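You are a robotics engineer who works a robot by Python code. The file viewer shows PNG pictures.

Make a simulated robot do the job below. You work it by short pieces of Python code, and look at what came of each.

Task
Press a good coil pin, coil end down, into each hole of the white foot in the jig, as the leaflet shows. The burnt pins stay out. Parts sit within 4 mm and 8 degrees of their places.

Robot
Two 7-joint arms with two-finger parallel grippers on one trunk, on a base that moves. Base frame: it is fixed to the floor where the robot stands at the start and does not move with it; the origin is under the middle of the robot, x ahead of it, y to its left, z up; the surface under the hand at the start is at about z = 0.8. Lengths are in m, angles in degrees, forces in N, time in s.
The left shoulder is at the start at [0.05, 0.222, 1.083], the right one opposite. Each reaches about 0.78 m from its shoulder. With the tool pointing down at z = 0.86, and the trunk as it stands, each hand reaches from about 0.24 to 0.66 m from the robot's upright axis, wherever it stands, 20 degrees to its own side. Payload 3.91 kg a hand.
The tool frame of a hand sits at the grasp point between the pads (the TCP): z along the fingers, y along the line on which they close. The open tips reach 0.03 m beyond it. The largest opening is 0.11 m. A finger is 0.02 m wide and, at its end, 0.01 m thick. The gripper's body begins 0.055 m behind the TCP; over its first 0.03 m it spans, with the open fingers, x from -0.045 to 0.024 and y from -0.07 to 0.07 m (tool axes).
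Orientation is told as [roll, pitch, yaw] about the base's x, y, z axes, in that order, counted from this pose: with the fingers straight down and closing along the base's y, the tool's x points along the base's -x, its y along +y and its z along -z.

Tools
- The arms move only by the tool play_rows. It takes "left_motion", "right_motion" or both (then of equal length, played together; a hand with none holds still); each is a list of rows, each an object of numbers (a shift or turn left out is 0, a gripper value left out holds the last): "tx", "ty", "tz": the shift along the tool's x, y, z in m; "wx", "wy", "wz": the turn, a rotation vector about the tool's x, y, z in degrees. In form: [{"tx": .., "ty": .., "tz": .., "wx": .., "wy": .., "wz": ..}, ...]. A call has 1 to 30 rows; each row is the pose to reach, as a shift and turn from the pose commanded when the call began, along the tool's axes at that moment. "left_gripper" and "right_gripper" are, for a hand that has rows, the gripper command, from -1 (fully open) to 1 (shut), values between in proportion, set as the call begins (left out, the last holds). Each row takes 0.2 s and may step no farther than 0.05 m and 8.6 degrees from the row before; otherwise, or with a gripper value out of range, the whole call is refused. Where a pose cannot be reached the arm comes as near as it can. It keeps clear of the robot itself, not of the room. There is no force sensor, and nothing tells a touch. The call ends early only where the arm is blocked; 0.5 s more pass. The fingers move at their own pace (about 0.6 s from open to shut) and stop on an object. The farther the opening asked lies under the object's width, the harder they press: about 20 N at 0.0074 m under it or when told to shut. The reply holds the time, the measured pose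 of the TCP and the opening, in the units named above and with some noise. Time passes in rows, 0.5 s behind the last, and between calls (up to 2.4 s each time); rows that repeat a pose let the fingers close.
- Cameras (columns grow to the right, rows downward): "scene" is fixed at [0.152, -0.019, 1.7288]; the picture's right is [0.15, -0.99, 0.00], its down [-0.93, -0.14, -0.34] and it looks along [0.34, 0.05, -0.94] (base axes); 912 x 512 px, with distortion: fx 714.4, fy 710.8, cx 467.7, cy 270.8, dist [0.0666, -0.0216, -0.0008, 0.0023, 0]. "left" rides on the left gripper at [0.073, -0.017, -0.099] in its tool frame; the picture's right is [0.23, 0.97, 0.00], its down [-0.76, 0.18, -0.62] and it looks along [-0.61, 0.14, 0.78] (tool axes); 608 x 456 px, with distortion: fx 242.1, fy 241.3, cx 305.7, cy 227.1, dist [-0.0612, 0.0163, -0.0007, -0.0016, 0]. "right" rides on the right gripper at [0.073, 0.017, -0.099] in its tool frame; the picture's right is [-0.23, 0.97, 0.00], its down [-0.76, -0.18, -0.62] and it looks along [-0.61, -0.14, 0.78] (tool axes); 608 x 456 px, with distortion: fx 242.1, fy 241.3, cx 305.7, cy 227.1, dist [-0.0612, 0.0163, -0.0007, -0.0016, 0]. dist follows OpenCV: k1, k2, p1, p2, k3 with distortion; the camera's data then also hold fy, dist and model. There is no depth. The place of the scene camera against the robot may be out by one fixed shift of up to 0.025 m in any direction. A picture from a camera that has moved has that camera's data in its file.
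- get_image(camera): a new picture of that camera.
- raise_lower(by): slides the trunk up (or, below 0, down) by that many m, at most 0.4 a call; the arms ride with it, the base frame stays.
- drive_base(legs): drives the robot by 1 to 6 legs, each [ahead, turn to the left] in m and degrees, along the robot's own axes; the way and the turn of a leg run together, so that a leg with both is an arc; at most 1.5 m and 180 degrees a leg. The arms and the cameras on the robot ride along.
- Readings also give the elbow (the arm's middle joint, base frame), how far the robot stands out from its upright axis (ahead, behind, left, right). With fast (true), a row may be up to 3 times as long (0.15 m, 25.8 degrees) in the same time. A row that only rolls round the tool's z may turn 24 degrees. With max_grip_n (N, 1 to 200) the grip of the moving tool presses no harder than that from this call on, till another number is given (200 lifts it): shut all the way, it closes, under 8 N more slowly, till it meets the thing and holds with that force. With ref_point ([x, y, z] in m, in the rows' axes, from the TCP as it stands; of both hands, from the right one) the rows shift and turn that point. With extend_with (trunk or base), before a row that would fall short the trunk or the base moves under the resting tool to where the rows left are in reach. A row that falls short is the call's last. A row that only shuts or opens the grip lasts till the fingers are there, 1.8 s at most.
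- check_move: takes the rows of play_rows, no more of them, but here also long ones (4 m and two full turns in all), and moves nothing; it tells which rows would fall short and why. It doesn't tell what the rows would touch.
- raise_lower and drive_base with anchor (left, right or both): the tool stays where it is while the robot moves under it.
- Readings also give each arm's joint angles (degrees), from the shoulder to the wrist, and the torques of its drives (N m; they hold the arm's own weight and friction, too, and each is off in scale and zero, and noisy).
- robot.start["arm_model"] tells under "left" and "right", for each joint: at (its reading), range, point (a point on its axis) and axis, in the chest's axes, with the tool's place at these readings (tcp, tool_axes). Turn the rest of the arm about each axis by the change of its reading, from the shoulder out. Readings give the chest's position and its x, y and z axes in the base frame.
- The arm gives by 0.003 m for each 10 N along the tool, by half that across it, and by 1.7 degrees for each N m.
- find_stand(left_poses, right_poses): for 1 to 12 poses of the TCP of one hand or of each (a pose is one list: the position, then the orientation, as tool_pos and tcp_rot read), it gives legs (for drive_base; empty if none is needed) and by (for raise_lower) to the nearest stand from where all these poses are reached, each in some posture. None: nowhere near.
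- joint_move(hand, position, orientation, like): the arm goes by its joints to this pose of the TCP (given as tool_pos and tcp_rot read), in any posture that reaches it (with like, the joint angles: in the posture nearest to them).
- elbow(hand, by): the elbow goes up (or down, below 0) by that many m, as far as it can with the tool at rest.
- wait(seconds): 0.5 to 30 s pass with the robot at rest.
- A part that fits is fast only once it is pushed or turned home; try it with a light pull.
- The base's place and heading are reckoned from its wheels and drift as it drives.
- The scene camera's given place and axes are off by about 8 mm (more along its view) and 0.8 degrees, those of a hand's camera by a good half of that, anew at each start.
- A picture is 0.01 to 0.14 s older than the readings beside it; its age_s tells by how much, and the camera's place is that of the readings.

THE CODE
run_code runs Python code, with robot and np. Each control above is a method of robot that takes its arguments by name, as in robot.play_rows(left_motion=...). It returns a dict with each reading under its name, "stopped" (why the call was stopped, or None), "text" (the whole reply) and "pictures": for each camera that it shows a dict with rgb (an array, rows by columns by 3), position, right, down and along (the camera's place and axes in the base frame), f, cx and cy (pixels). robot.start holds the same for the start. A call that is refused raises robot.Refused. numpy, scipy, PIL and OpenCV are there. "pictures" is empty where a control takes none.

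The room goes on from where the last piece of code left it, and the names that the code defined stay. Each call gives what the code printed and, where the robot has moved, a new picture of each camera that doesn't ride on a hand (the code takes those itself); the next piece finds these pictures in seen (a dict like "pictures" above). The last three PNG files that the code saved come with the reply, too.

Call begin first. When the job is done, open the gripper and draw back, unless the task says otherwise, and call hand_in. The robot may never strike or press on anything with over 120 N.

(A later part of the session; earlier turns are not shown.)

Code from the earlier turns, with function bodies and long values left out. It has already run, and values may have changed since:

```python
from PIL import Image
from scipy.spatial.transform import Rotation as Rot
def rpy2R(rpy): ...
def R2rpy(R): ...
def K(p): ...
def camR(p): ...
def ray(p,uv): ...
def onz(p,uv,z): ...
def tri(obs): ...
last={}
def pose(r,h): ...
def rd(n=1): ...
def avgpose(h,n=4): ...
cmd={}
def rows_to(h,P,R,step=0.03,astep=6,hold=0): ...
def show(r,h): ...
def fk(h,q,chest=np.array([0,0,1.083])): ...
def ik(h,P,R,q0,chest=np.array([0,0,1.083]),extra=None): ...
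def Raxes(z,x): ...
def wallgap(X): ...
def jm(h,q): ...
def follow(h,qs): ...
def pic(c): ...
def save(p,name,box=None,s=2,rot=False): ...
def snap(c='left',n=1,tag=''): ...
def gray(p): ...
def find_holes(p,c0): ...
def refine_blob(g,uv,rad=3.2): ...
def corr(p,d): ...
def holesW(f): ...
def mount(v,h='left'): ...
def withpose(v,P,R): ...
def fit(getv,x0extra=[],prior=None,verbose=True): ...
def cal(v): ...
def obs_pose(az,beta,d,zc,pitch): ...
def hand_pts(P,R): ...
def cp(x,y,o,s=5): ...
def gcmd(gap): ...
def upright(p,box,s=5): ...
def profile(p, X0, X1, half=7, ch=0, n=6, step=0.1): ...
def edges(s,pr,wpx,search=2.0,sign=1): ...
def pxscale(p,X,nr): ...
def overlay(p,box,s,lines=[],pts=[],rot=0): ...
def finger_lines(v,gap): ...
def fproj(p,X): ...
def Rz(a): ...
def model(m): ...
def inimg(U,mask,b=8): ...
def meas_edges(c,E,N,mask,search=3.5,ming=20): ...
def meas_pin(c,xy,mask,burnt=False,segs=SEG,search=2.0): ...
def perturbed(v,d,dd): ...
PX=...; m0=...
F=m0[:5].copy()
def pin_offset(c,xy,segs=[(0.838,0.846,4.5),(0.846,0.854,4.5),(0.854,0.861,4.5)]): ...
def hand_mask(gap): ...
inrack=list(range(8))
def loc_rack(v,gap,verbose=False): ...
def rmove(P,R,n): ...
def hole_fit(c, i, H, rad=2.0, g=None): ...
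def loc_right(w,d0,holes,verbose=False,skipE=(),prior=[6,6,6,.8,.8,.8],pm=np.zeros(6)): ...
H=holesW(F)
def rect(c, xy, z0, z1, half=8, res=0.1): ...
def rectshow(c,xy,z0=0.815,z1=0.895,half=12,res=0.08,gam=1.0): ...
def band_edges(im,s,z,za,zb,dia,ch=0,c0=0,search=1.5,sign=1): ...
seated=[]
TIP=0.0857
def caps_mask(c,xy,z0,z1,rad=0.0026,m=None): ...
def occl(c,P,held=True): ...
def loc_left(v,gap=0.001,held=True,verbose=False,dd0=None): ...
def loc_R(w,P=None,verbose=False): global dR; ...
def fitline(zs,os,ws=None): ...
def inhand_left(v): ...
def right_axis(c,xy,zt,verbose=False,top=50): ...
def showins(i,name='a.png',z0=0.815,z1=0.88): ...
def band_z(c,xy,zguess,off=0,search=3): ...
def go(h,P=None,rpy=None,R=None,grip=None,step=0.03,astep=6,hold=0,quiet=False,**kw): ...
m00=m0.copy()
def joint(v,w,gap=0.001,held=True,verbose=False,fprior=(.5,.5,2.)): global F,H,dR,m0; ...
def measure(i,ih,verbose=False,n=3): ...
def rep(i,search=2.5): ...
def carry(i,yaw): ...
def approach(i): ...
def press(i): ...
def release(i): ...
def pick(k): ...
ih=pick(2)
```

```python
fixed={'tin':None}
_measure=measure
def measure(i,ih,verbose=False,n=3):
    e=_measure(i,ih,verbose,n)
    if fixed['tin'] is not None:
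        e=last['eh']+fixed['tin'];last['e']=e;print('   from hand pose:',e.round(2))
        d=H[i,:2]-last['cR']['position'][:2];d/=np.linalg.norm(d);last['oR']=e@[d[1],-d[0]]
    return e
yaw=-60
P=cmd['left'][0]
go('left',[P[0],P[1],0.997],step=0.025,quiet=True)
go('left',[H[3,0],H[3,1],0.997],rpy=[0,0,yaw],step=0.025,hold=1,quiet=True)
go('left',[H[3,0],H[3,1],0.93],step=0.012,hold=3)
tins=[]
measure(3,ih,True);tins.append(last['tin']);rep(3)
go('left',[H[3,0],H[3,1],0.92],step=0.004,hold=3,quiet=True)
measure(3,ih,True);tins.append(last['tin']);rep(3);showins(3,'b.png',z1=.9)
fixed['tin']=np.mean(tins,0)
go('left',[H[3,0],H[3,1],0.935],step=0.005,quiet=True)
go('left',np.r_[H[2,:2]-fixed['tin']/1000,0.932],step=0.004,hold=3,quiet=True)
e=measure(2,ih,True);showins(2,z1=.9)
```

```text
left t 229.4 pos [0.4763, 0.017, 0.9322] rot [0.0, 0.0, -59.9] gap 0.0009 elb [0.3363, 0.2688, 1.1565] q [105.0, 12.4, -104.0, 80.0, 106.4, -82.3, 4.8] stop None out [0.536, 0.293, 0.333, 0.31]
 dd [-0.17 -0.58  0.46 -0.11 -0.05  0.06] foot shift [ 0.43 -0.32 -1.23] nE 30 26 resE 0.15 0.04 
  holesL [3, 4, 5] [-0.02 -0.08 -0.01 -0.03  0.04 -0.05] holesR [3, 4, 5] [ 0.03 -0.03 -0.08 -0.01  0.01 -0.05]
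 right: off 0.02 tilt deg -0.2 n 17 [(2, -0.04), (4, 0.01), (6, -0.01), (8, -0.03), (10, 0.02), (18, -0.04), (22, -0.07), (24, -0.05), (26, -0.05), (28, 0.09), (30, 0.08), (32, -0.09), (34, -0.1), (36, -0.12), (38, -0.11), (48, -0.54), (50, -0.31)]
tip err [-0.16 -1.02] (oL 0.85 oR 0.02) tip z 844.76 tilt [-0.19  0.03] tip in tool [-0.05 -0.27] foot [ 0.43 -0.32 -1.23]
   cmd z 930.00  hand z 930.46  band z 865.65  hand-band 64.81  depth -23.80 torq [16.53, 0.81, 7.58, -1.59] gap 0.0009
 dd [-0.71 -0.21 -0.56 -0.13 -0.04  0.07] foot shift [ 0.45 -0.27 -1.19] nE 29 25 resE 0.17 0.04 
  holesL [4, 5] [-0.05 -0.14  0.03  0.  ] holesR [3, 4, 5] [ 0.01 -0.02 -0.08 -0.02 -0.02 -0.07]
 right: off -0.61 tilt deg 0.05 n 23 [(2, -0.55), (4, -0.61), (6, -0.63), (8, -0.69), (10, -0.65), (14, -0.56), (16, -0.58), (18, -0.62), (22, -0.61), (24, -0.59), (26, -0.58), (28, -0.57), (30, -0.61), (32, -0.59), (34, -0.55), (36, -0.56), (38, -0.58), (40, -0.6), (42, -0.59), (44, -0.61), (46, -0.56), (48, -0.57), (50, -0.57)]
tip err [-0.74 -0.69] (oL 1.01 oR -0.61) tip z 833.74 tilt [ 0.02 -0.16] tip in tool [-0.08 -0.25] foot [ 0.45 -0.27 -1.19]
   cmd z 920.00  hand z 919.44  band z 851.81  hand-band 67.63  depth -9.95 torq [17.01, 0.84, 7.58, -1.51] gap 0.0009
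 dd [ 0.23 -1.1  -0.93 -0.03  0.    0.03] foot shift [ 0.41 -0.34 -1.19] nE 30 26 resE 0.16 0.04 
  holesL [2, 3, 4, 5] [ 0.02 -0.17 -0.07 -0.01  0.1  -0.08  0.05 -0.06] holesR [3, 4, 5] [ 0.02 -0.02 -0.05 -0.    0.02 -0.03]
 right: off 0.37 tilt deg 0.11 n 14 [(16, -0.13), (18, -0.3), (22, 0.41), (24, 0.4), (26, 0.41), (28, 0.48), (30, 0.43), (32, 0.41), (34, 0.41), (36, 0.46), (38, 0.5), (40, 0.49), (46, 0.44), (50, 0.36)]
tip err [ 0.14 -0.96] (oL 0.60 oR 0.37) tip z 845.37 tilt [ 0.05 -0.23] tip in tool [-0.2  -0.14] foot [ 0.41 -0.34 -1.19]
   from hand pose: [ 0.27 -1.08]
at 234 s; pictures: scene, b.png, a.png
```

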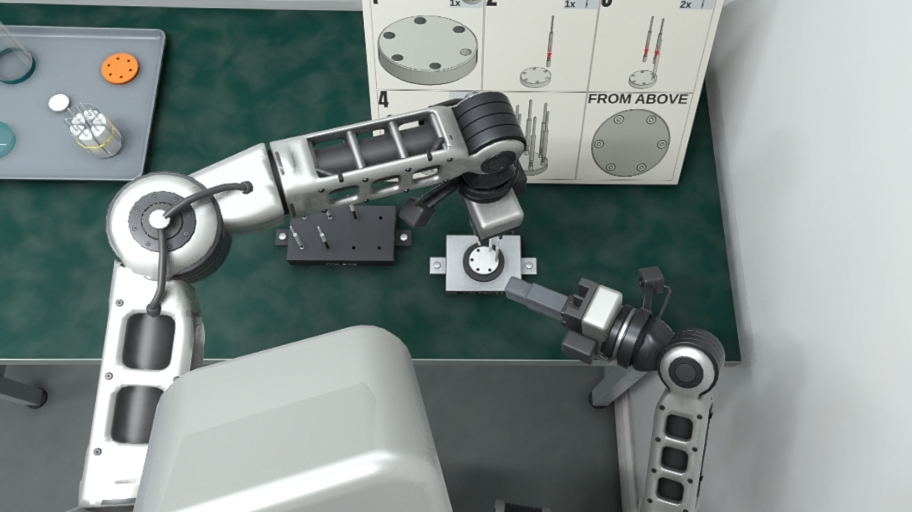

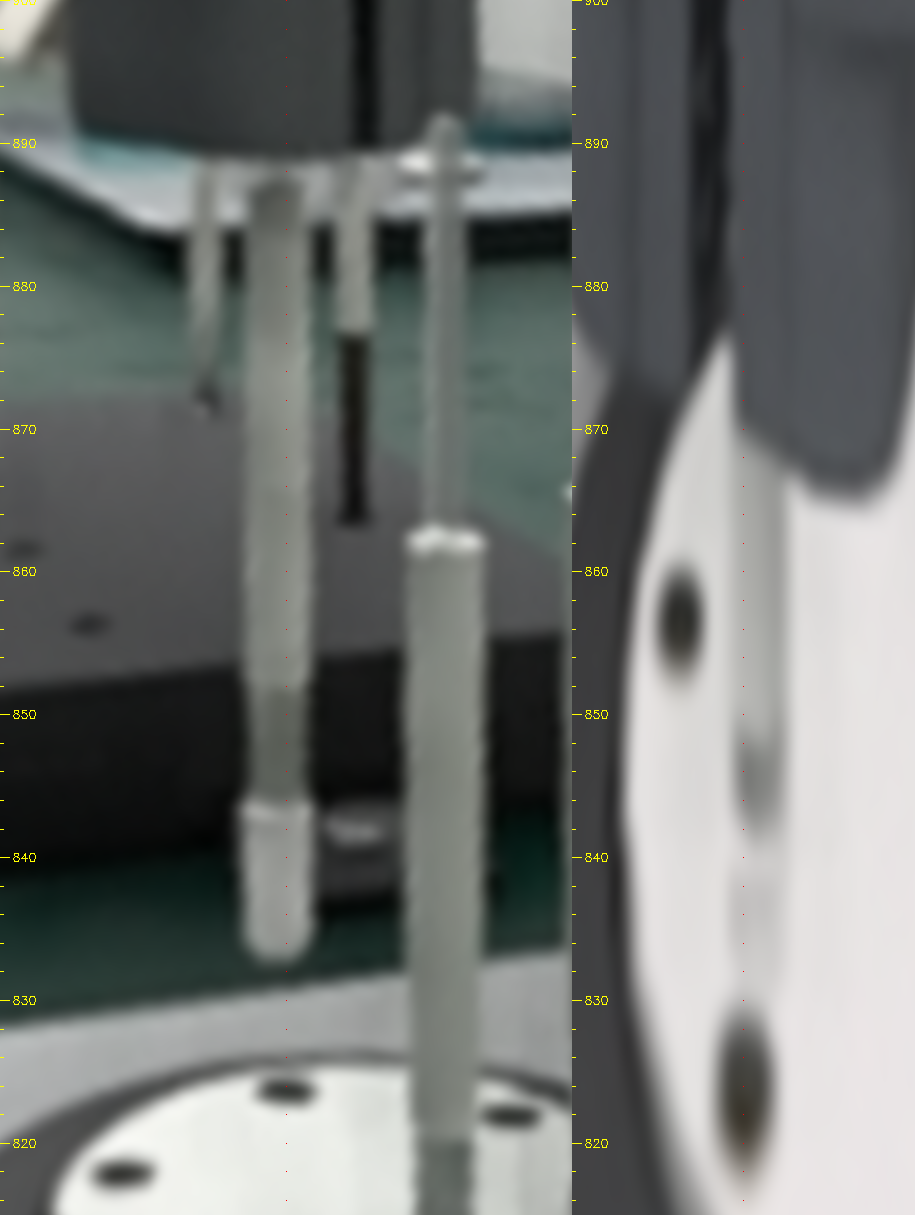

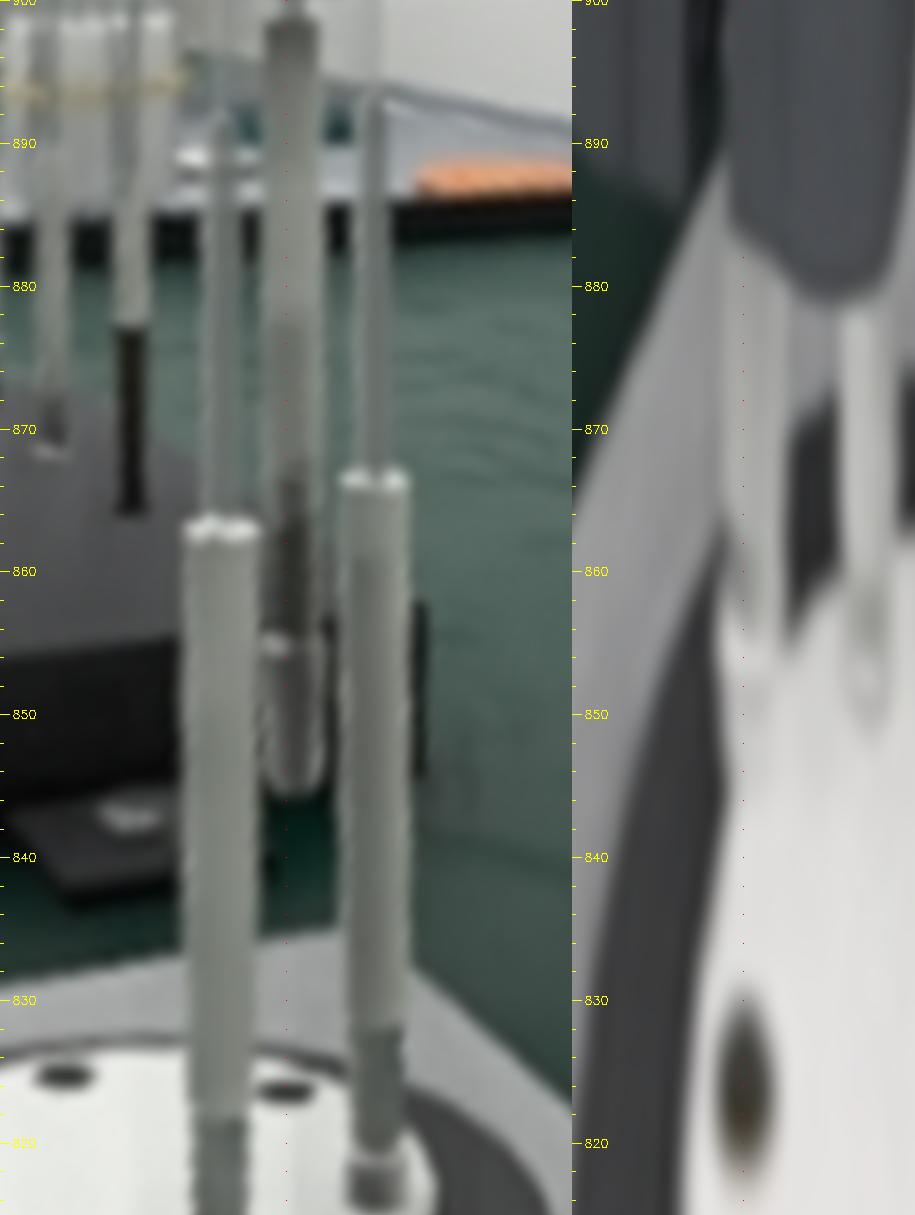

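```python
def approach(i):
    e=last['e']
    go('left',cmd['left'][0]-np.r_[0.6*e/1000,last['tipz']-0.8275],step=0.0012,hold=3,quiet=True);e=measure(i,ih)
    for j in range(7):
        if np.linalg.norm(e)<0.3: break
        go('left',cmd['left'][0]-np.r_[0.5*e/1000,0.5*(last['tipz']-0.827)],step=0.0003,hold=3,quiet=True);e=measure(i,ih)
    rep(i)
    if np.linalg.norm(e)>=0.35: print('not aligned');return False
    go('left',cmd['left'][0]-np.r_[0.3*e/1000,last['tipz']-0.8212],step=0.0007,hold=2,quiet=True);e=measure(i,ih);rep(i)
    showins(i,z1=0.90);return True
go('left',np.r_[cmd['left'][0][:2]-0.6*e/1000,0.918],step=0.004,hold=3,quiet=True)
e=measure(2,ih)
ok=approach(2)
```

```text
numpy/_core/fromnumeric.py:3860: RuntimeWarning: Mean of empty slice.
  return _methods._mean(a, axis=axis, dtype=dtype,
numpy/_core/_methods.py:144: RuntimeWarning: invalid value encountered in scalar divide
  ret = ret.dtype.type(ret / rcount)
Traceback (most recent call last):
  File "code56", line 5, in measure
    e=_measure(i,ih,verbose,n)
  File "code52", line 8, in measure
    x,hR=right_axis(cR,H[i,:2],tipT[2]*1000,verbose)
         ~~~~~~~~~~^^^^^^^^^^^^^^^^^^^^^^^^^^^^^^^^^
  File "code44", line 57, in right_axis
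    x=fitline(zs,os)
  File "code44", line 39, in fitline
    return least_squares(lambda x:np.r_[(x[0]+x[1]*zs-os)/0.06,x[1]/0.02],[np.median(os),0],loss='cauchy').x
           ~~~~~~~~~~~~~^^^^^^^^^^^^^^^^^^^^^^^^^^^^^^^^^^^^^^^^^^^^^^^^^^^^^^^^^^^^^^^^^^^^^^^^^^^^^^^^^^
ValueError: Initial guess is outside of provided bounds
at 235 s; pictures: scene
```

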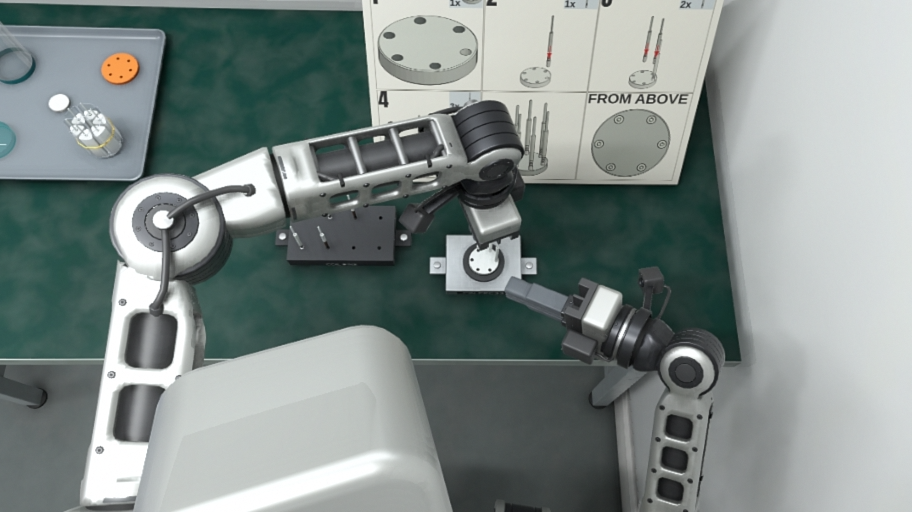

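```python
def right_axis(c,xy,zt,verbose=False,top=50,c0=0):
    im,s,z,h=rect(c,xy,0.815,0.90);zs=[];os=[]
    for d in np.arange(1,top,2.):
        if 9<d<12 or 17<d<20 or zt+d<824: continue
        best=None
        for sg in (1,-1):
            o=band_edges(im,s,z,zt+d,zt+d+2,4.2,c0=c0,search=1.0,sign=sg)
            if min(o[2:])>16 and max(o[2:])<2.2*min(o[2:]) and 3.2<o[1]<5.1 and (best is None or min(o[2:])>min(best[2:])): best=o
        if best: zs.append(d+1);os.append(best[0])
    x=fitline(zs,os) if len(zs)>=3 else np.array([np.nan,np.nan])
    if verbose: print(' right: off',x[0].round(2),'tilt deg',np.degrees(x[1]).round(2),'n',len(zs),[(int(a),round(float(b),2)) for a,b in zip(zs,os)])
    return x,h
def measure(i,ih,verbose=False,n=3):
    v=snap('left',n,'ins');w=snap('right',n,'ins')
    cL,cR,dd=joint(v,w,verbose=verbose,fprior=(.3,.3,1.));P=v['cmd'][0]+dd[:3]/1000
    Rt=Rot.from_rotvec(np.radians(dd[3:])).as_matrix();tipT=P+Rt@np.array([0,0,-TIP]);eh=(tipT[:2]-H[i,:2])*1000
    d=tipT-cL['position'];hL=np.array([d[1],-d[0]]);hL/=np.linalg.norm(hL)
    d=H[i,:2]-cR['position'][:2];hR=np.array([d[1],-d[0]])/np.linalg.norm(d)
    oL=eh@hL+ih[0];t0=fixed['tin'] if fixed['tin'] is not None else hL*ih[0]
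    x,_=right_axis(cR,H[i,:2],tipT[2]*1000,verbose,c0=(eh+t0)@hR)
    A=np.array([hL,hR]);e=np.linalg.solve(A,[oL,x[0]]);t=np.degrees(np.linalg.solve(A,[ih[1]+(Rt@[0,0,1])[:2]@hL,x[1]]))
    tin=e-eh
    print('tip err',e.round(2),'from hand',(eh+t0).round(2),'tip z %.2f'%(tipT[2]*1000),'tilt',t.round(2),'tip in tool',tin.round(2),'foot',(m0-m00)[[0,1,3]].round(2))
    if fixed['tin'] is not None: e=eh+t0
    last.update(cL=cL,cR=cR,P=P,e=e,tipz=tipT[2],tilt=np.nan_to_num(t),oR=e@hR,tin=tin,eh=eh);return e
e=measure(2,ih,True);showins(2,z1=.9)
```

```text
dd [ 0.   -0.6  -0.79 -0.04 -0.01  0.06] foot shift [ 0.41 -0.35 -1.23] nE 30 26 resE 0.15 0.04 
  holesL [3, 4, 5] [-0.05 -0.1   0.07  0.01  0.13 -0.01] holesR [3, 4, 5] [ 0.02 -0.02 -0.07 -0.02  0.01 -0.02]
 right: off -0.45 tilt deg 0.49 n 7 [(36, -0.13), (38, -0.14), (40, -0.13), (42, -0.07), (46, -1.27), (48, -1.2), (50, -0.01)]
tip err [-0.38  0.32] from hand [-0.11  0.07] tip z 831.52 tilt [ 0.37 -0.54] tip in tool [-0.34 -0.01] foot [ 0.41 -0.35 -1.23]
at 235 s; pictures: a.png
```

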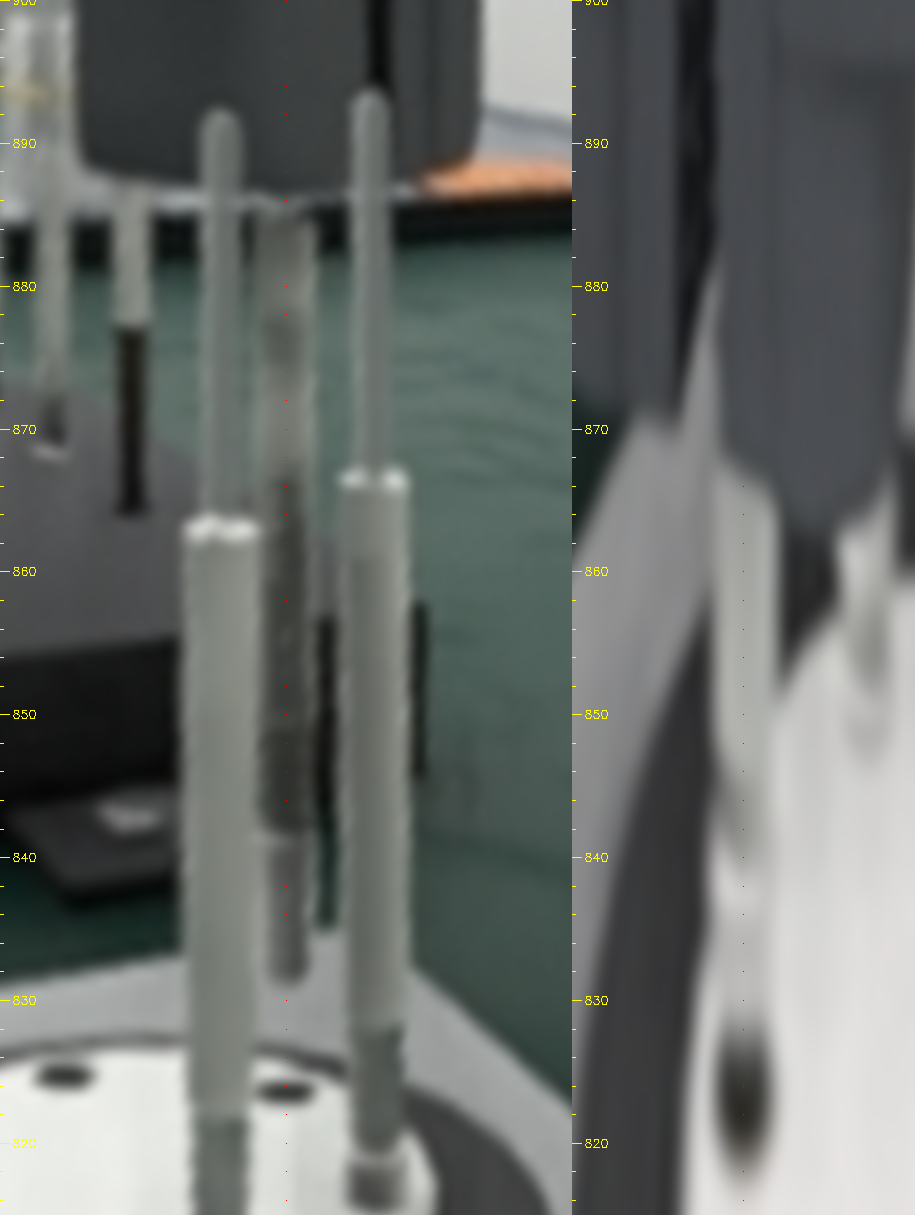

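```python
def collar_z(c,xy,zguess,off=0,search=2.0):
    im,s,z,h=rect(c,xy,0.815,0.90);pr=im[:,np.abs(s-off)<1.0].mean((1,2));g=-np.gradient(pr,z)
    i=np.nonzero(np.abs(z-zguess)<search)[0];j=i[np.argmax(g[i])];w=np.clip(g-.5*g[j],0,None)*(np.abs(z-z[j])<1.2)
    return (w*z).sum()/w.sum()
def rep(i,search=2.0):
    zb=band_z(last['cR'],H[i,:2],last['tipz']*1000+18.2,off=last['oR'],search=search)
    zc=collar_z(last['cR'],H[i,:2],last['tipz']*1000+10.2,off=last['oR'],search=search)
    print('   cmd z %.2f  hand z %.2f  band %.2f collar %.2f  hand-collar %.2f  depth %.2f'%(cmd['left'][0][2]*1000,last['P'][2]*1000,zb,zc,last['P'][2]*1000-zc,F[2]-(zc-10.3)),'torq',last['r']['left_joint torques'][:4],'gap',last['r']['left_finger_gap']);return zc+8
def press(i):
    for j in range(12):
        r=go('left',cmd['left'][0]-[0,0,0.0015],step=0.0005,hold=2,quiet=True)
        e=measure(i,ih,n=2);zb=rep(i);lag=(last['P'][2]-cmd['left'][0][2])*1000
        if (fixed['tin'] is None and np.linalg.norm(last['tilt'])>2.5) or np.linalg.norm(last['eh'])>2 or r['stopped'] or lag>7: print('STOP');showins(i,z1=.9);return False
        if F[2]-last['tipz']*1000>6 and lag>4.3: break
    showins(i,z1=.9);return True
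rep(2)
ok=approach(2)
if ok: showins(2,'b.png',z1=.9);ok=press(2)
```

```text
cmd z 918.00  hand z 917.21  band 848.96 collar 841.75  hand-collar 75.46  depth -7.90 torq [17.39, 1.39, 7.47, -1.49] gap 0.0009
tip err [0.04 0.15] from hand [0.04 0.14] tip z 828.65 tilt [-0.04 -0.14] tip in tool [-0.07 -0.25] foot [ 0.4  -0.34 -1.21]
   cmd z 913.98  hand z 914.35  band 846.41 collar 838.85  hand-collar 75.50  depth -5.00 torq [16.98, 0.89, 7.4, -1.46] gap 0.0009
tip err [nan nan] from hand [-0.05  0.05] tip z 822.45 tilt [nan nan] tip in tool [nan nan] foot [ 0.37 -0.33 -1.19]
   cmd z 906.53  hand z 908.15  band 840.04 collar 832.70  hand-collar 75.45  depth 1.15 torq [14.73, 0.77, 5.96, -1.15] gap 0.0009
tip err [nan nan] from hand [-0.05  0.01] tip z 821.00 tilt [nan nan] tip in tool [nan nan] foot [ 0.48 -0.32 -1.43]
   cmd z 905.03  hand z 906.70  band 838.59 collar 831.31  hand-collar 75.39  depth 2.54 torq [14.29, 1.11, 5.52, -0.9] gap 0.0009
tip err [nan nan] from hand [-0.04  0.08] tip z 819.16 tilt [nan nan] tip in tool [nan nan] foot [ 0.49 -0.27 -1.59]
   cmd z 903.53  hand z 904.86  band 836.91 collar 829.28  hand-collar 75.59  depth 4.58 torq [13.42, 1.4, 5.3, -0.78] gap 0.0009
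tip err [nan nan] from hand [-0.04  0.09] tip z 818.09 tilt [nan nan] tip in tool [nan nan] foot [ 0.52 -0.25 -1.65]
   cmd z 902.03  hand z 903.79  band 835.64 collar 828.31  hand-collar 75.49  depth 5.55 torq [13.93, 0.57, 5.56, -1.2] gap 0.0009
tip err [nan nan] from hand [-0.04  0.16] tip z 817.35 tilt [nan nan] tip in tool [nan nan] foot [ 0.52 -0.17 -1.7 ]
   cmd z 900.53  hand z 903.05  band 834.81 collar 827.50  hand-collar 75.55  depth 6.35 torq [13.88, 1.39, 5.42, -0.95] gap 0.0009
tip err [ 2.12 -1.84] from hand [0.   0.14] tip z 816.66 tilt [-2.87  2.53] tip in tool [ 2.05 -2.25] foot [ 0.46 -0.21 -1.68]
   cmd z 899.03  hand z 902.36  band 834.43 collar 827.05  hand-collar 75.31  depth 6.80 torq [12.78, 0.45, 4.73, -1.07] gap 0.0009
tip err [ 2.15 -1.78] from hand [0.04 0.21] tip z 816.51 tilt [-2.94  2.68] tip in tool [ 2.05 -2.25] foot [ 0.47 -0.22 -1.79]
   cmd z 897.53  hand z 902.21  band 834.22 collar 826.69  hand-collar 75.52  depth 7.16 torq [11.7, 1.1, 3.75, -0.66] gap 0.0009
at 246 s; pictures: scene, b.png, a.png
```

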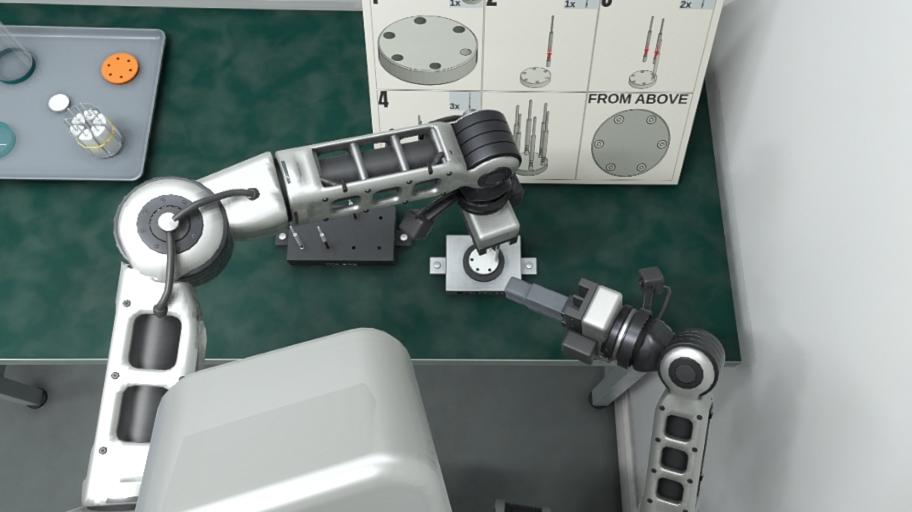

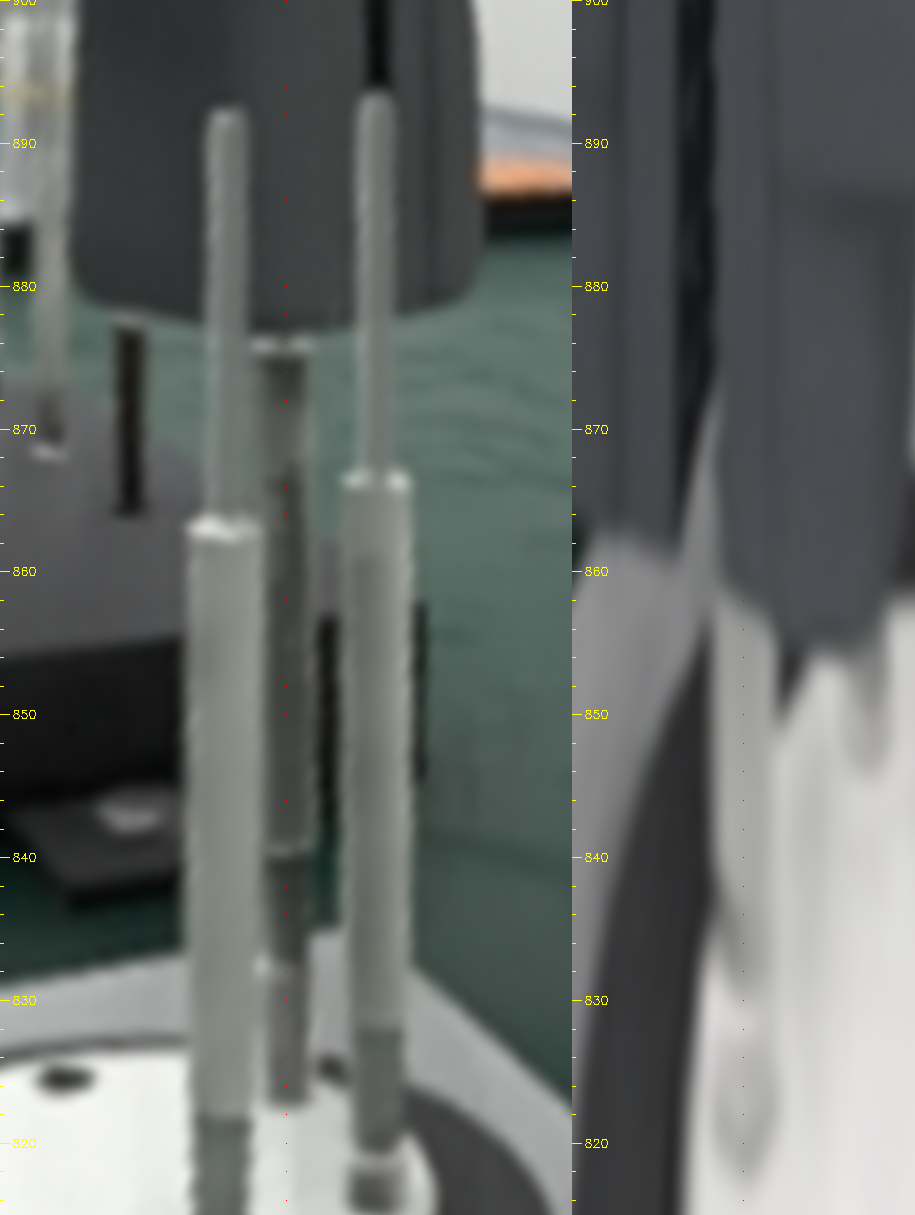

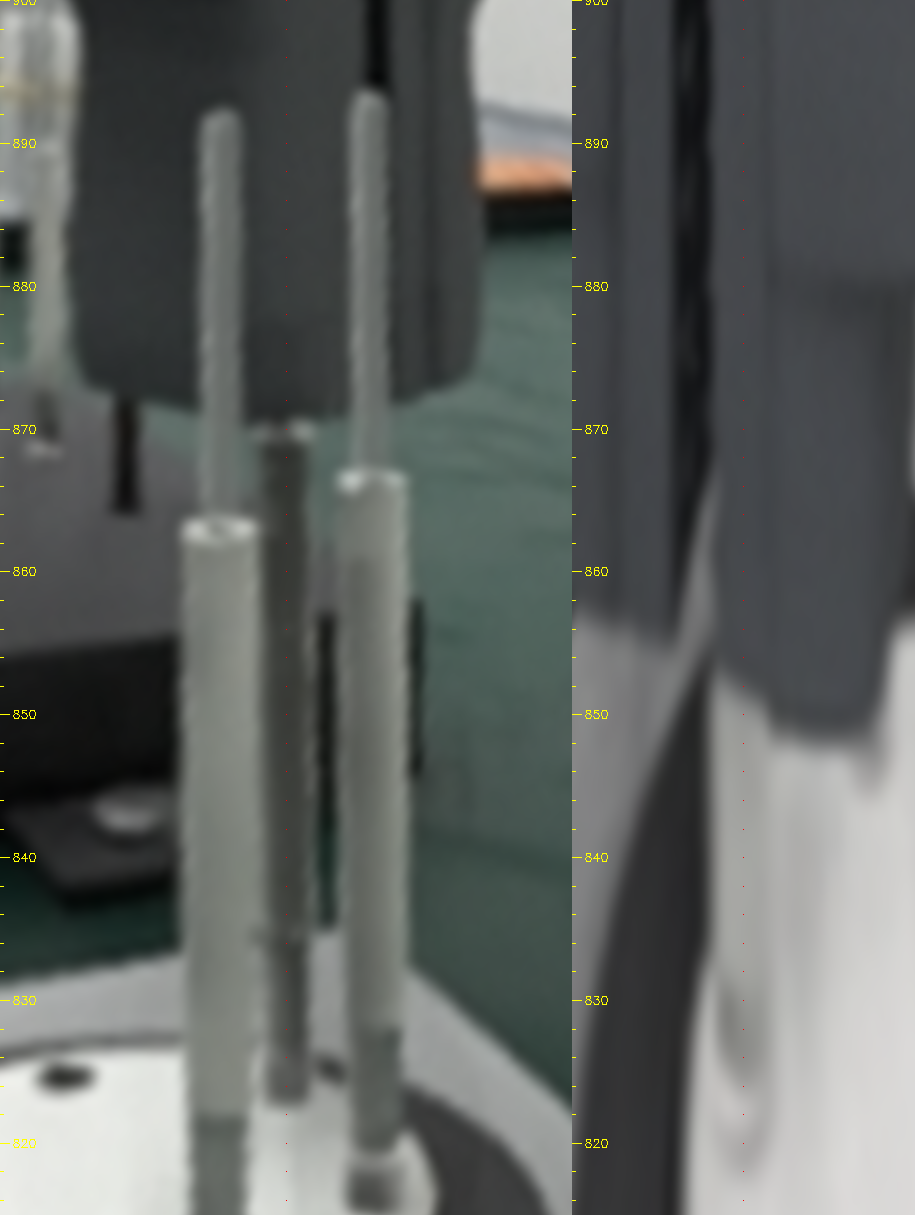

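```python
release(2);fixed['tin']=None
ih=pick(5)
```

```text
left t 250.4 pos [0.4915, 0.0095, 0.9468] rot [0.0, -0.1, -59.9] gap 0.0111 elb [0.3363, 0.2533, 1.1505] q [105.2, 10.0, -102.2, 73.9, 107.0, -85.1, 1.6] stop None out [0.552, 0.293, 0.321, 0.31]
 dd [ 1.05 -1.39  0.85 -0.02 -0.03  0.02] foot shift [ 0.44 -0.26 -1.65] nE 31 26 resE 0.13 0.03 
  holesL [3, 4, 5] [-0.01  0.01  0.05 -0.05  0.05 -0.1 ] holesR [3, 4, 5] [ 0.03  0.02 -0.03 -0.02  0.01 -0.1 ]
 pin 0 off -0.17 tilt 0.29 band 834.67
 pin 1 off -0.05 tilt -0.49 band 834.75
 pin 2 off 1.19 tilt -0.66 band 832.51
n 20 7 dd [-0.47  0.15 -0.44 -0.07 -0.1  -0.24] sd [0.11 0.1  0.45 0.09 0.1  0.04]
 off [-0.6   0.11  0.22]
 off [0.47 0.24 0.57]
 off [0.32 0.08 0.35]
left t 262.6 pos [0.5065, 0.2161, 0.9242] rot [-0.2, 0.0, 9.2] gap 0.0009 elb [0.2825, 0.3953, 1.1544] q [109.4, 38.6, -113.2, 85.3, 106.2, -80.6, 51.5] stop None out [0.555, 0.293, 0.466, 0.31]
 in hand (left): off 0.21 tilt deg 0.14 [0.21 0.22 0.21 0.25 0.25 0.27 0.28 0.28 0.27 0.27]
at 263 s; pictures: scene, b.png, a.png
```

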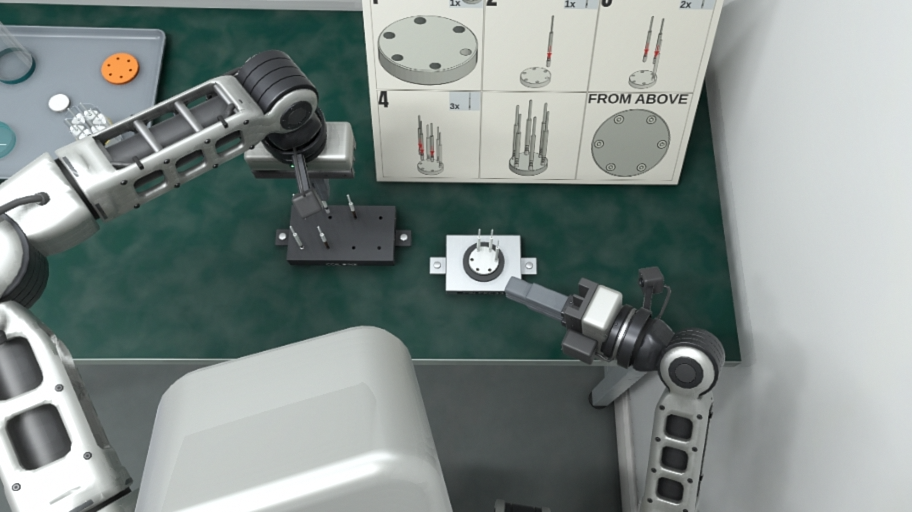

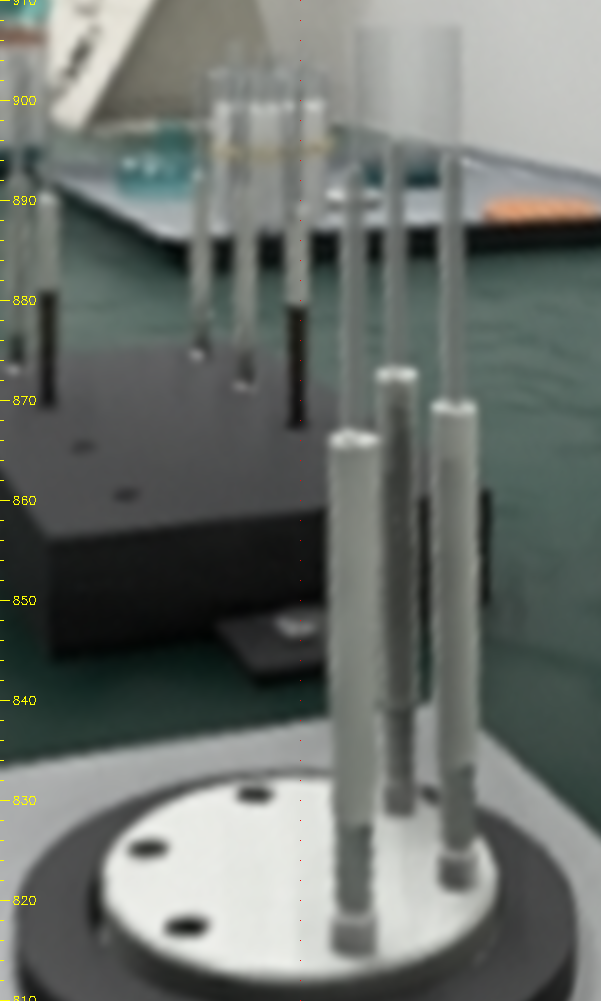

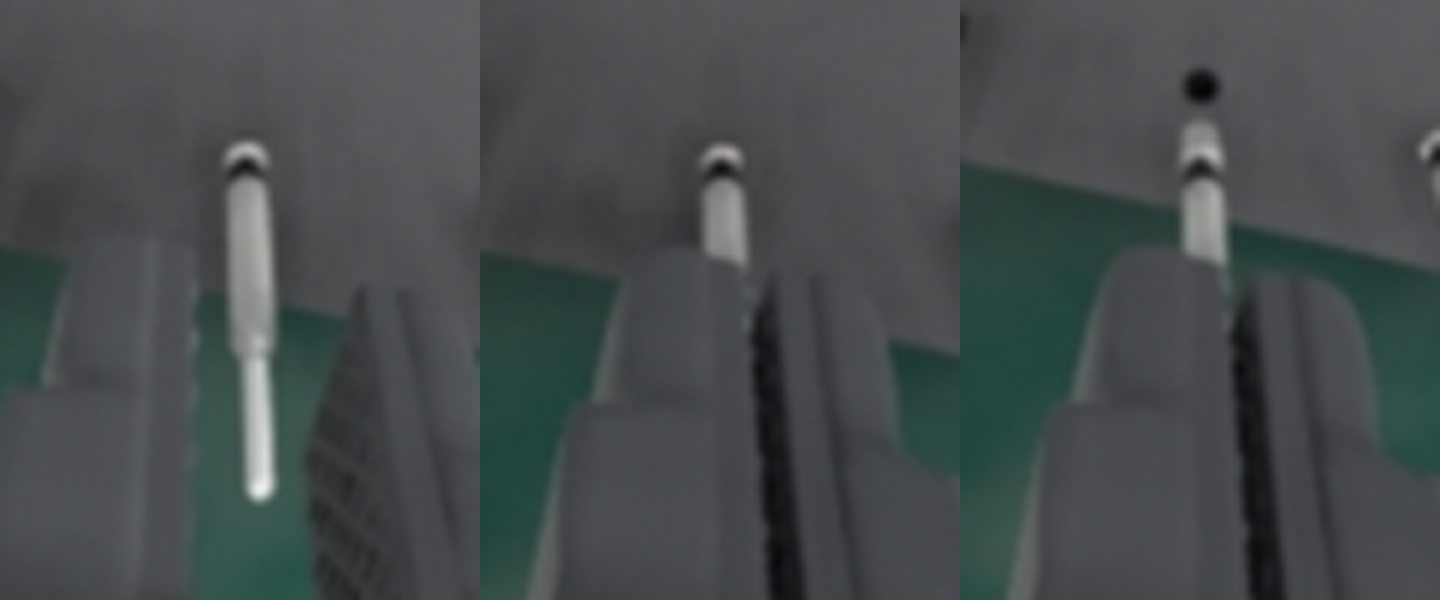

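```python
def carry(i,yaw):
    P=cmd['left'][0];fixed['tin']=None
    go('left',[P[0],P[1],0.997],step=0.025,quiet=True)
    go('left',[H[i,0],H[i,1],0.997],rpy=[0,0,yaw],step=0.025,hold=1,quiet=True)
    go('left',[H[i,0],H[i,1],0.932],step=0.012,hold=3)
    e=measure(i,ih,True);t1=last['tin'];showins(i,z1=0.90)
    assert np.linalg.norm(e)<2.2
    go('left',np.r_[cmd['left'][0][:2]-0.6*e/1000,0.919],step=0.004,hold=3,quiet=True)
    e=measure(i,ih,True);rep(i);showins(i,z1=0.90);print('tins',t1,last['tin']);return e
e=carry(3,-15)
```

```text
left t 267.8 pos [0.4761, 0.0154, 0.9321] rot [-0.1, 0.1, -15.0] gap 0.0009 elb [0.3348, 0.2646, 1.1661] q [107.4, 11.5, -107.8, 79.5, 109.7, -79.8, 48.7] stop None out [0.524, 0.293, 0.33, 0.31]
 dd [ 0.51 -0.89 -1.37  0.04  0.02 -0.05] foot shift [ 0.41 -0.26 -1.75] nE 30 26 resE 0.21 0.04 
  holesL [3, 4, 5] [ 0.01 -0.03  0.04 -0.05  0.05 -0.09] holesR [3, 4, 5] [ 0.02  0.01 -0.05 -0.03 -0.   -0.08]
 right: off 0.77 tilt deg -0.32 n 15 [(2, 0.76), (4, 0.76), (6, 0.73), (8, 0.76), (10, 0.67), (14, 0.6), (16, 0.71), (18, 0.79), (30, 0.94), (32, 0.75), (34, 0.59), (36, 0.52), (38, 0.57), (40, 0.44), (50, 0.51)]
tip err [ 0.61 -1.04] from hand [ 0.49 -1.04] tip z 844.93 tilt [-0.35 -0.19] tip in tool [ 0.12 -0.2 ] foot [ 0.41 -0.26 -1.75]
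 dd [ 0.37  0.46 -1.21  0.07  0.02 -0.04] foot shift [ 0.4  -0.26 -1.73] nE 29 25 resE 0.16 0.04 
  holesL [4, 5] [ 0.02 -0.07  0.15 -0.14] holesR [3, 4, 5] [ 0.05  0.04 -0.05 -0.02 -0.01 -0.08]
 right: off -0.09 tilt deg -0.1 n 21 [(2, -0.07), (4, -0.03), (6, -0.1), (8, -0.13), (10, -0.18), (14, -0.11), (16, -0.11), (18, -0.13), (22, -0.11), (24, -0.18), (26, -0.14), (28, -0.1), (30, -0.16), (32, -0.11), (34, -0.13), (36, -0.06), (38, -0.17), (40, -0.08), (42, -0.0), (48, -0.21), (50, -0.2)]
tip err [0.08 0.97] from hand [0.01 0.97] tip z 832.09 tilt [-0.13 -0.21] tip in tool [ 0.08 -0.21] foot [ 0.4  -0.26 -1.73]
   cmd z 919.00  hand z 917.79  band 850.31 collar 842.62  hand-collar 75.18  depth -8.76 torq [16.9, 1.4, 7.49, -1.9] gap 0.0009
tins [ 0.1232 -0.2045] [ 0.0805 -0.2058]
at 269 s; pictures: scene, a.png
```

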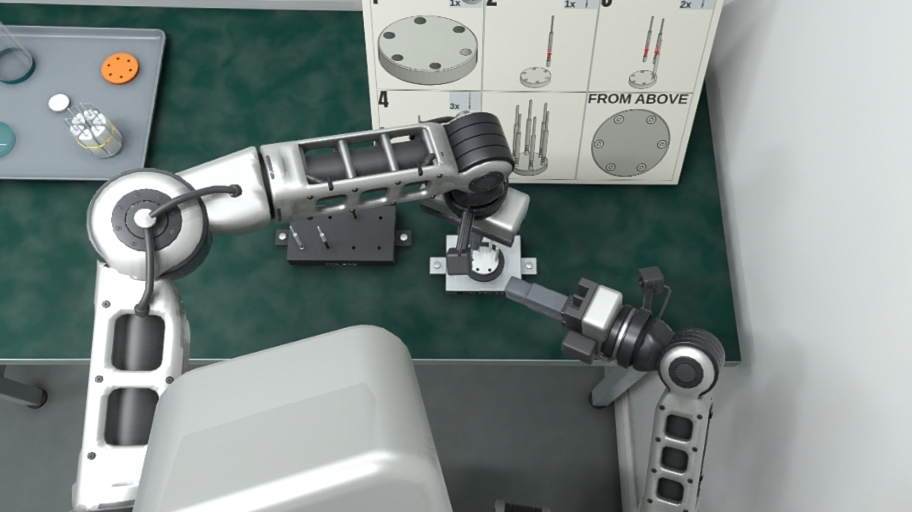

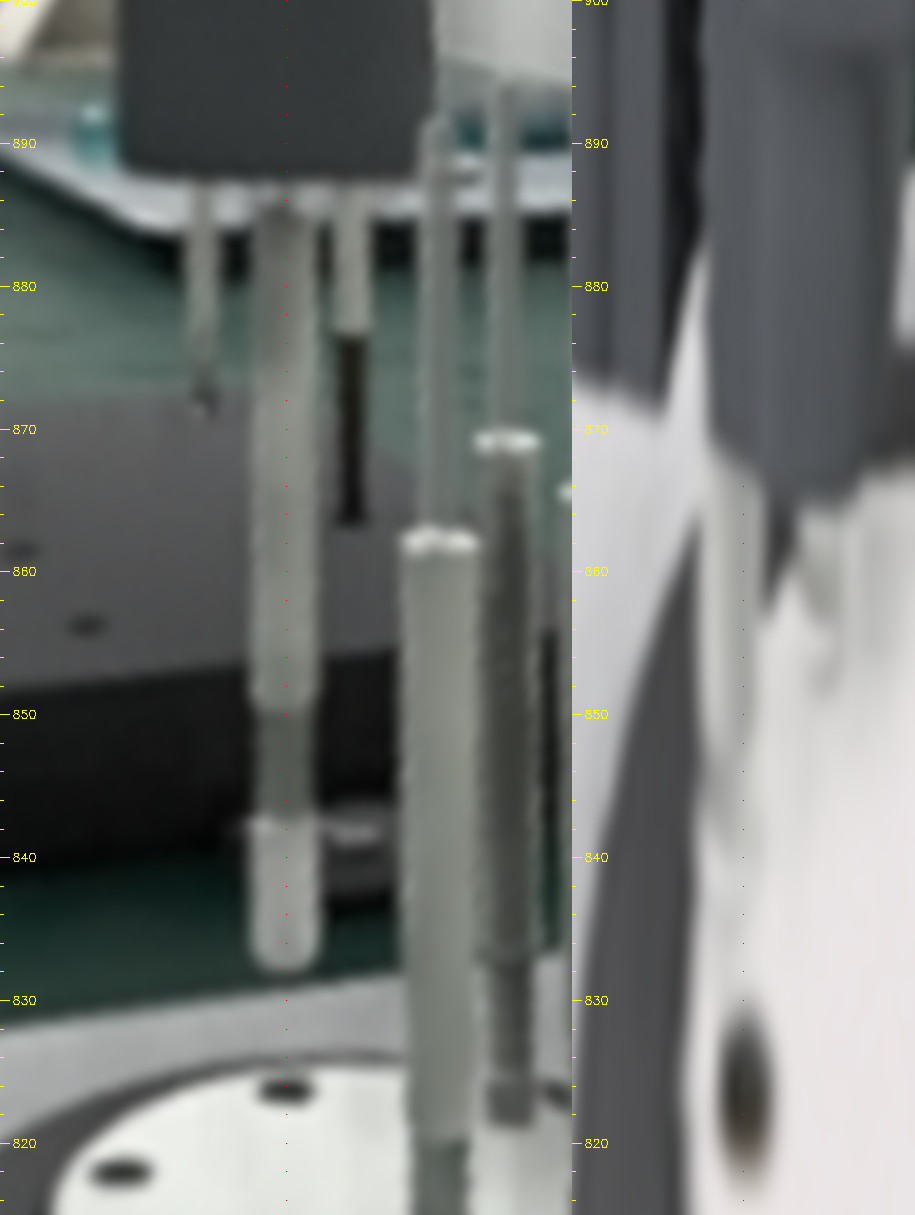

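```python
fixed['tin']=np.array([0.10,-0.205])
ok=approach(3)
if ok: ok=press(3)
```

```text
tip err [-0.61 -0.04] from hand [-0.66 -0.04] tip z 828.58 tilt [-0.2  -0.22] tip in tool [ 0.15 -0.2 ] foot [ 0.4  -0.26 -1.77]
tip err [0.39 0.  ] from hand [0.34 0.  ] tip z 827.60 tilt [-0.28 -0.2 ] tip in tool [ 0.14 -0.2 ] foot [ 0.4  -0.26 -1.62]
tip err [0.42 0.04] from hand [0.37 0.04] tip z 827.68 tilt [-0.31 -0.21] tip in tool [ 0.15 -0.2 ] foot [ 0.41 -0.25 -1.6 ]
tip err [-0.26 -0.11] from hand [-0.29 -0.11] tip z 827.39 tilt [-0.24 -0.2 ] tip in tool [ 0.13 -0.2 ] foot [ 0.39 -0.25 -1.67]
tip err [-0.36 -0.18] from hand [-0.39 -0.18] tip z 827.30 tilt [-0.24 -0.2 ] tip in tool [ 0.12 -0.2 ] foot [ 0.39 -0.27 -1.73]
tip err [ 0.15 -0.12] from hand [ 0.21 -0.12] tip z 826.96 tilt [-0.1 -0.2] tip in tool [ 0.04 -0.21] foot [ 0.38 -0.28 -1.62]
   cmd z 912.63  hand z 912.66  band 845.11 collar 837.30  hand-collar 75.36  depth -3.44 torq [16.81, 1.49, 7.4, -1.69] gap 0.0009
tip err [ 0.08 -0.1 ] from hand [ 0.07 -0.1 ] tip z 822.16 tilt [-0.25 -0.21] tip in tool [ 0.11 -0.2 ] foot [ 0.03 -0.21 -1.95]
   cmd z 906.87  hand z 907.86  band 840.38 collar 832.53  hand-collar 75.32  depth 1.32 torq [14.04, 0.73, 6.05, -1.3] gap 0.0009
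tip err [-0.01 -0.15] from hand [ 0.08 -0.15] tip z 821.22 tilt [-0.12 -0.19] tip in tool [ 0.01 -0.21] foot [ 0.   -0.23 -1.97]
   cmd z 905.37  hand z 906.92  band 839.44 collar 831.66  hand-collar 75.25  depth 2.19 torq [13.98, 0.82, 5.79, -1.19] gap 0.0009
tip err [ 0.05 -0.14] from hand [ 0.09 -0.14] tip z 820.80 tilt [-0.22 -0.2 ] tip in tool [ 0.06 -0.21] foot [-0.02 -0.32 -1.93]
   cmd z 903.87  hand z 906.50  band 839.06 collar 831.06  hand-collar 75.44  depth 2.79 torq [13.56, 0.65, 5.48, -1.14] gap 0.0009
tip err [ 0.21 -0.17] from hand [ 0.1  -0.17] tip z 820.02 tilt [-0.48 -0.23] tip in tool [ 0.21 -0.2 ] foot [-0.01 -0.38 -1.86]
   cmd z 902.37  hand z 905.72  band 838.12 collar 830.41  hand-collar 75.31  depth 3.44 torq [12.84, 0.61, 5.01, -1.08] gap 0.0009
tip err [ 0.13 -0.12] from hand [ 0.17 -0.12] tip z 817.38 tilt [-0.21 -0.22] tip in tool [ 0.06 -0.21] foot [ 0.   -0.45 -1.69]
   cmd z 900.87  hand z 903.08  band 835.50 collar 827.90  hand-collar 75.18  depth 5.96 torq [13.4, 0.61, 5.59, -1.2] gap 0.0009
tip err [ 0.   -0.05] from hand [ 0.   -0.04] tip z 816.69 tilt [-0.11 -0.18] tip in tool [ 0.1  -0.21] foot [ 0.03 -0.59 -2.05]
   cmd z 899.37  hand z 902.39  band 834.85 collar 827.24  hand-collar 75.15  depth 6.61 torq [13.4, 0.68, 5.21, -1.11] gap 0.0009
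tip err [0.03 0.07] from hand [0.01 0.07] tip z 816.40 tilt [-0.3  -0.16] tip in tool [ 0.12 -0.2 ] foot [ 0.05 -0.63 -2.13]
   cmd z 897.87  hand z 902.10  band 834.36 collar 826.93  hand-collar 75.17  depth 6.92 torq [12.49, 1.17, 4.14, -0.71] gap 0.0009
tip err [ 0.07 -0.13] from hand [ 0.03 -0.13] tip z 816.23 tilt [-0.31 -0.22] tip in tool [ 0.15 -0.2 ] foot [ 0.03 -0.63 -1.98]
   cmd z 896.37  hand z 901.93  band 834.42 collar 826.66  hand-collar 75.26  depth 7.19 torq [10.36, 0.12, 3.36, -0.98] gap 0.0009
at 286 s; pictures: scene, a.png
```

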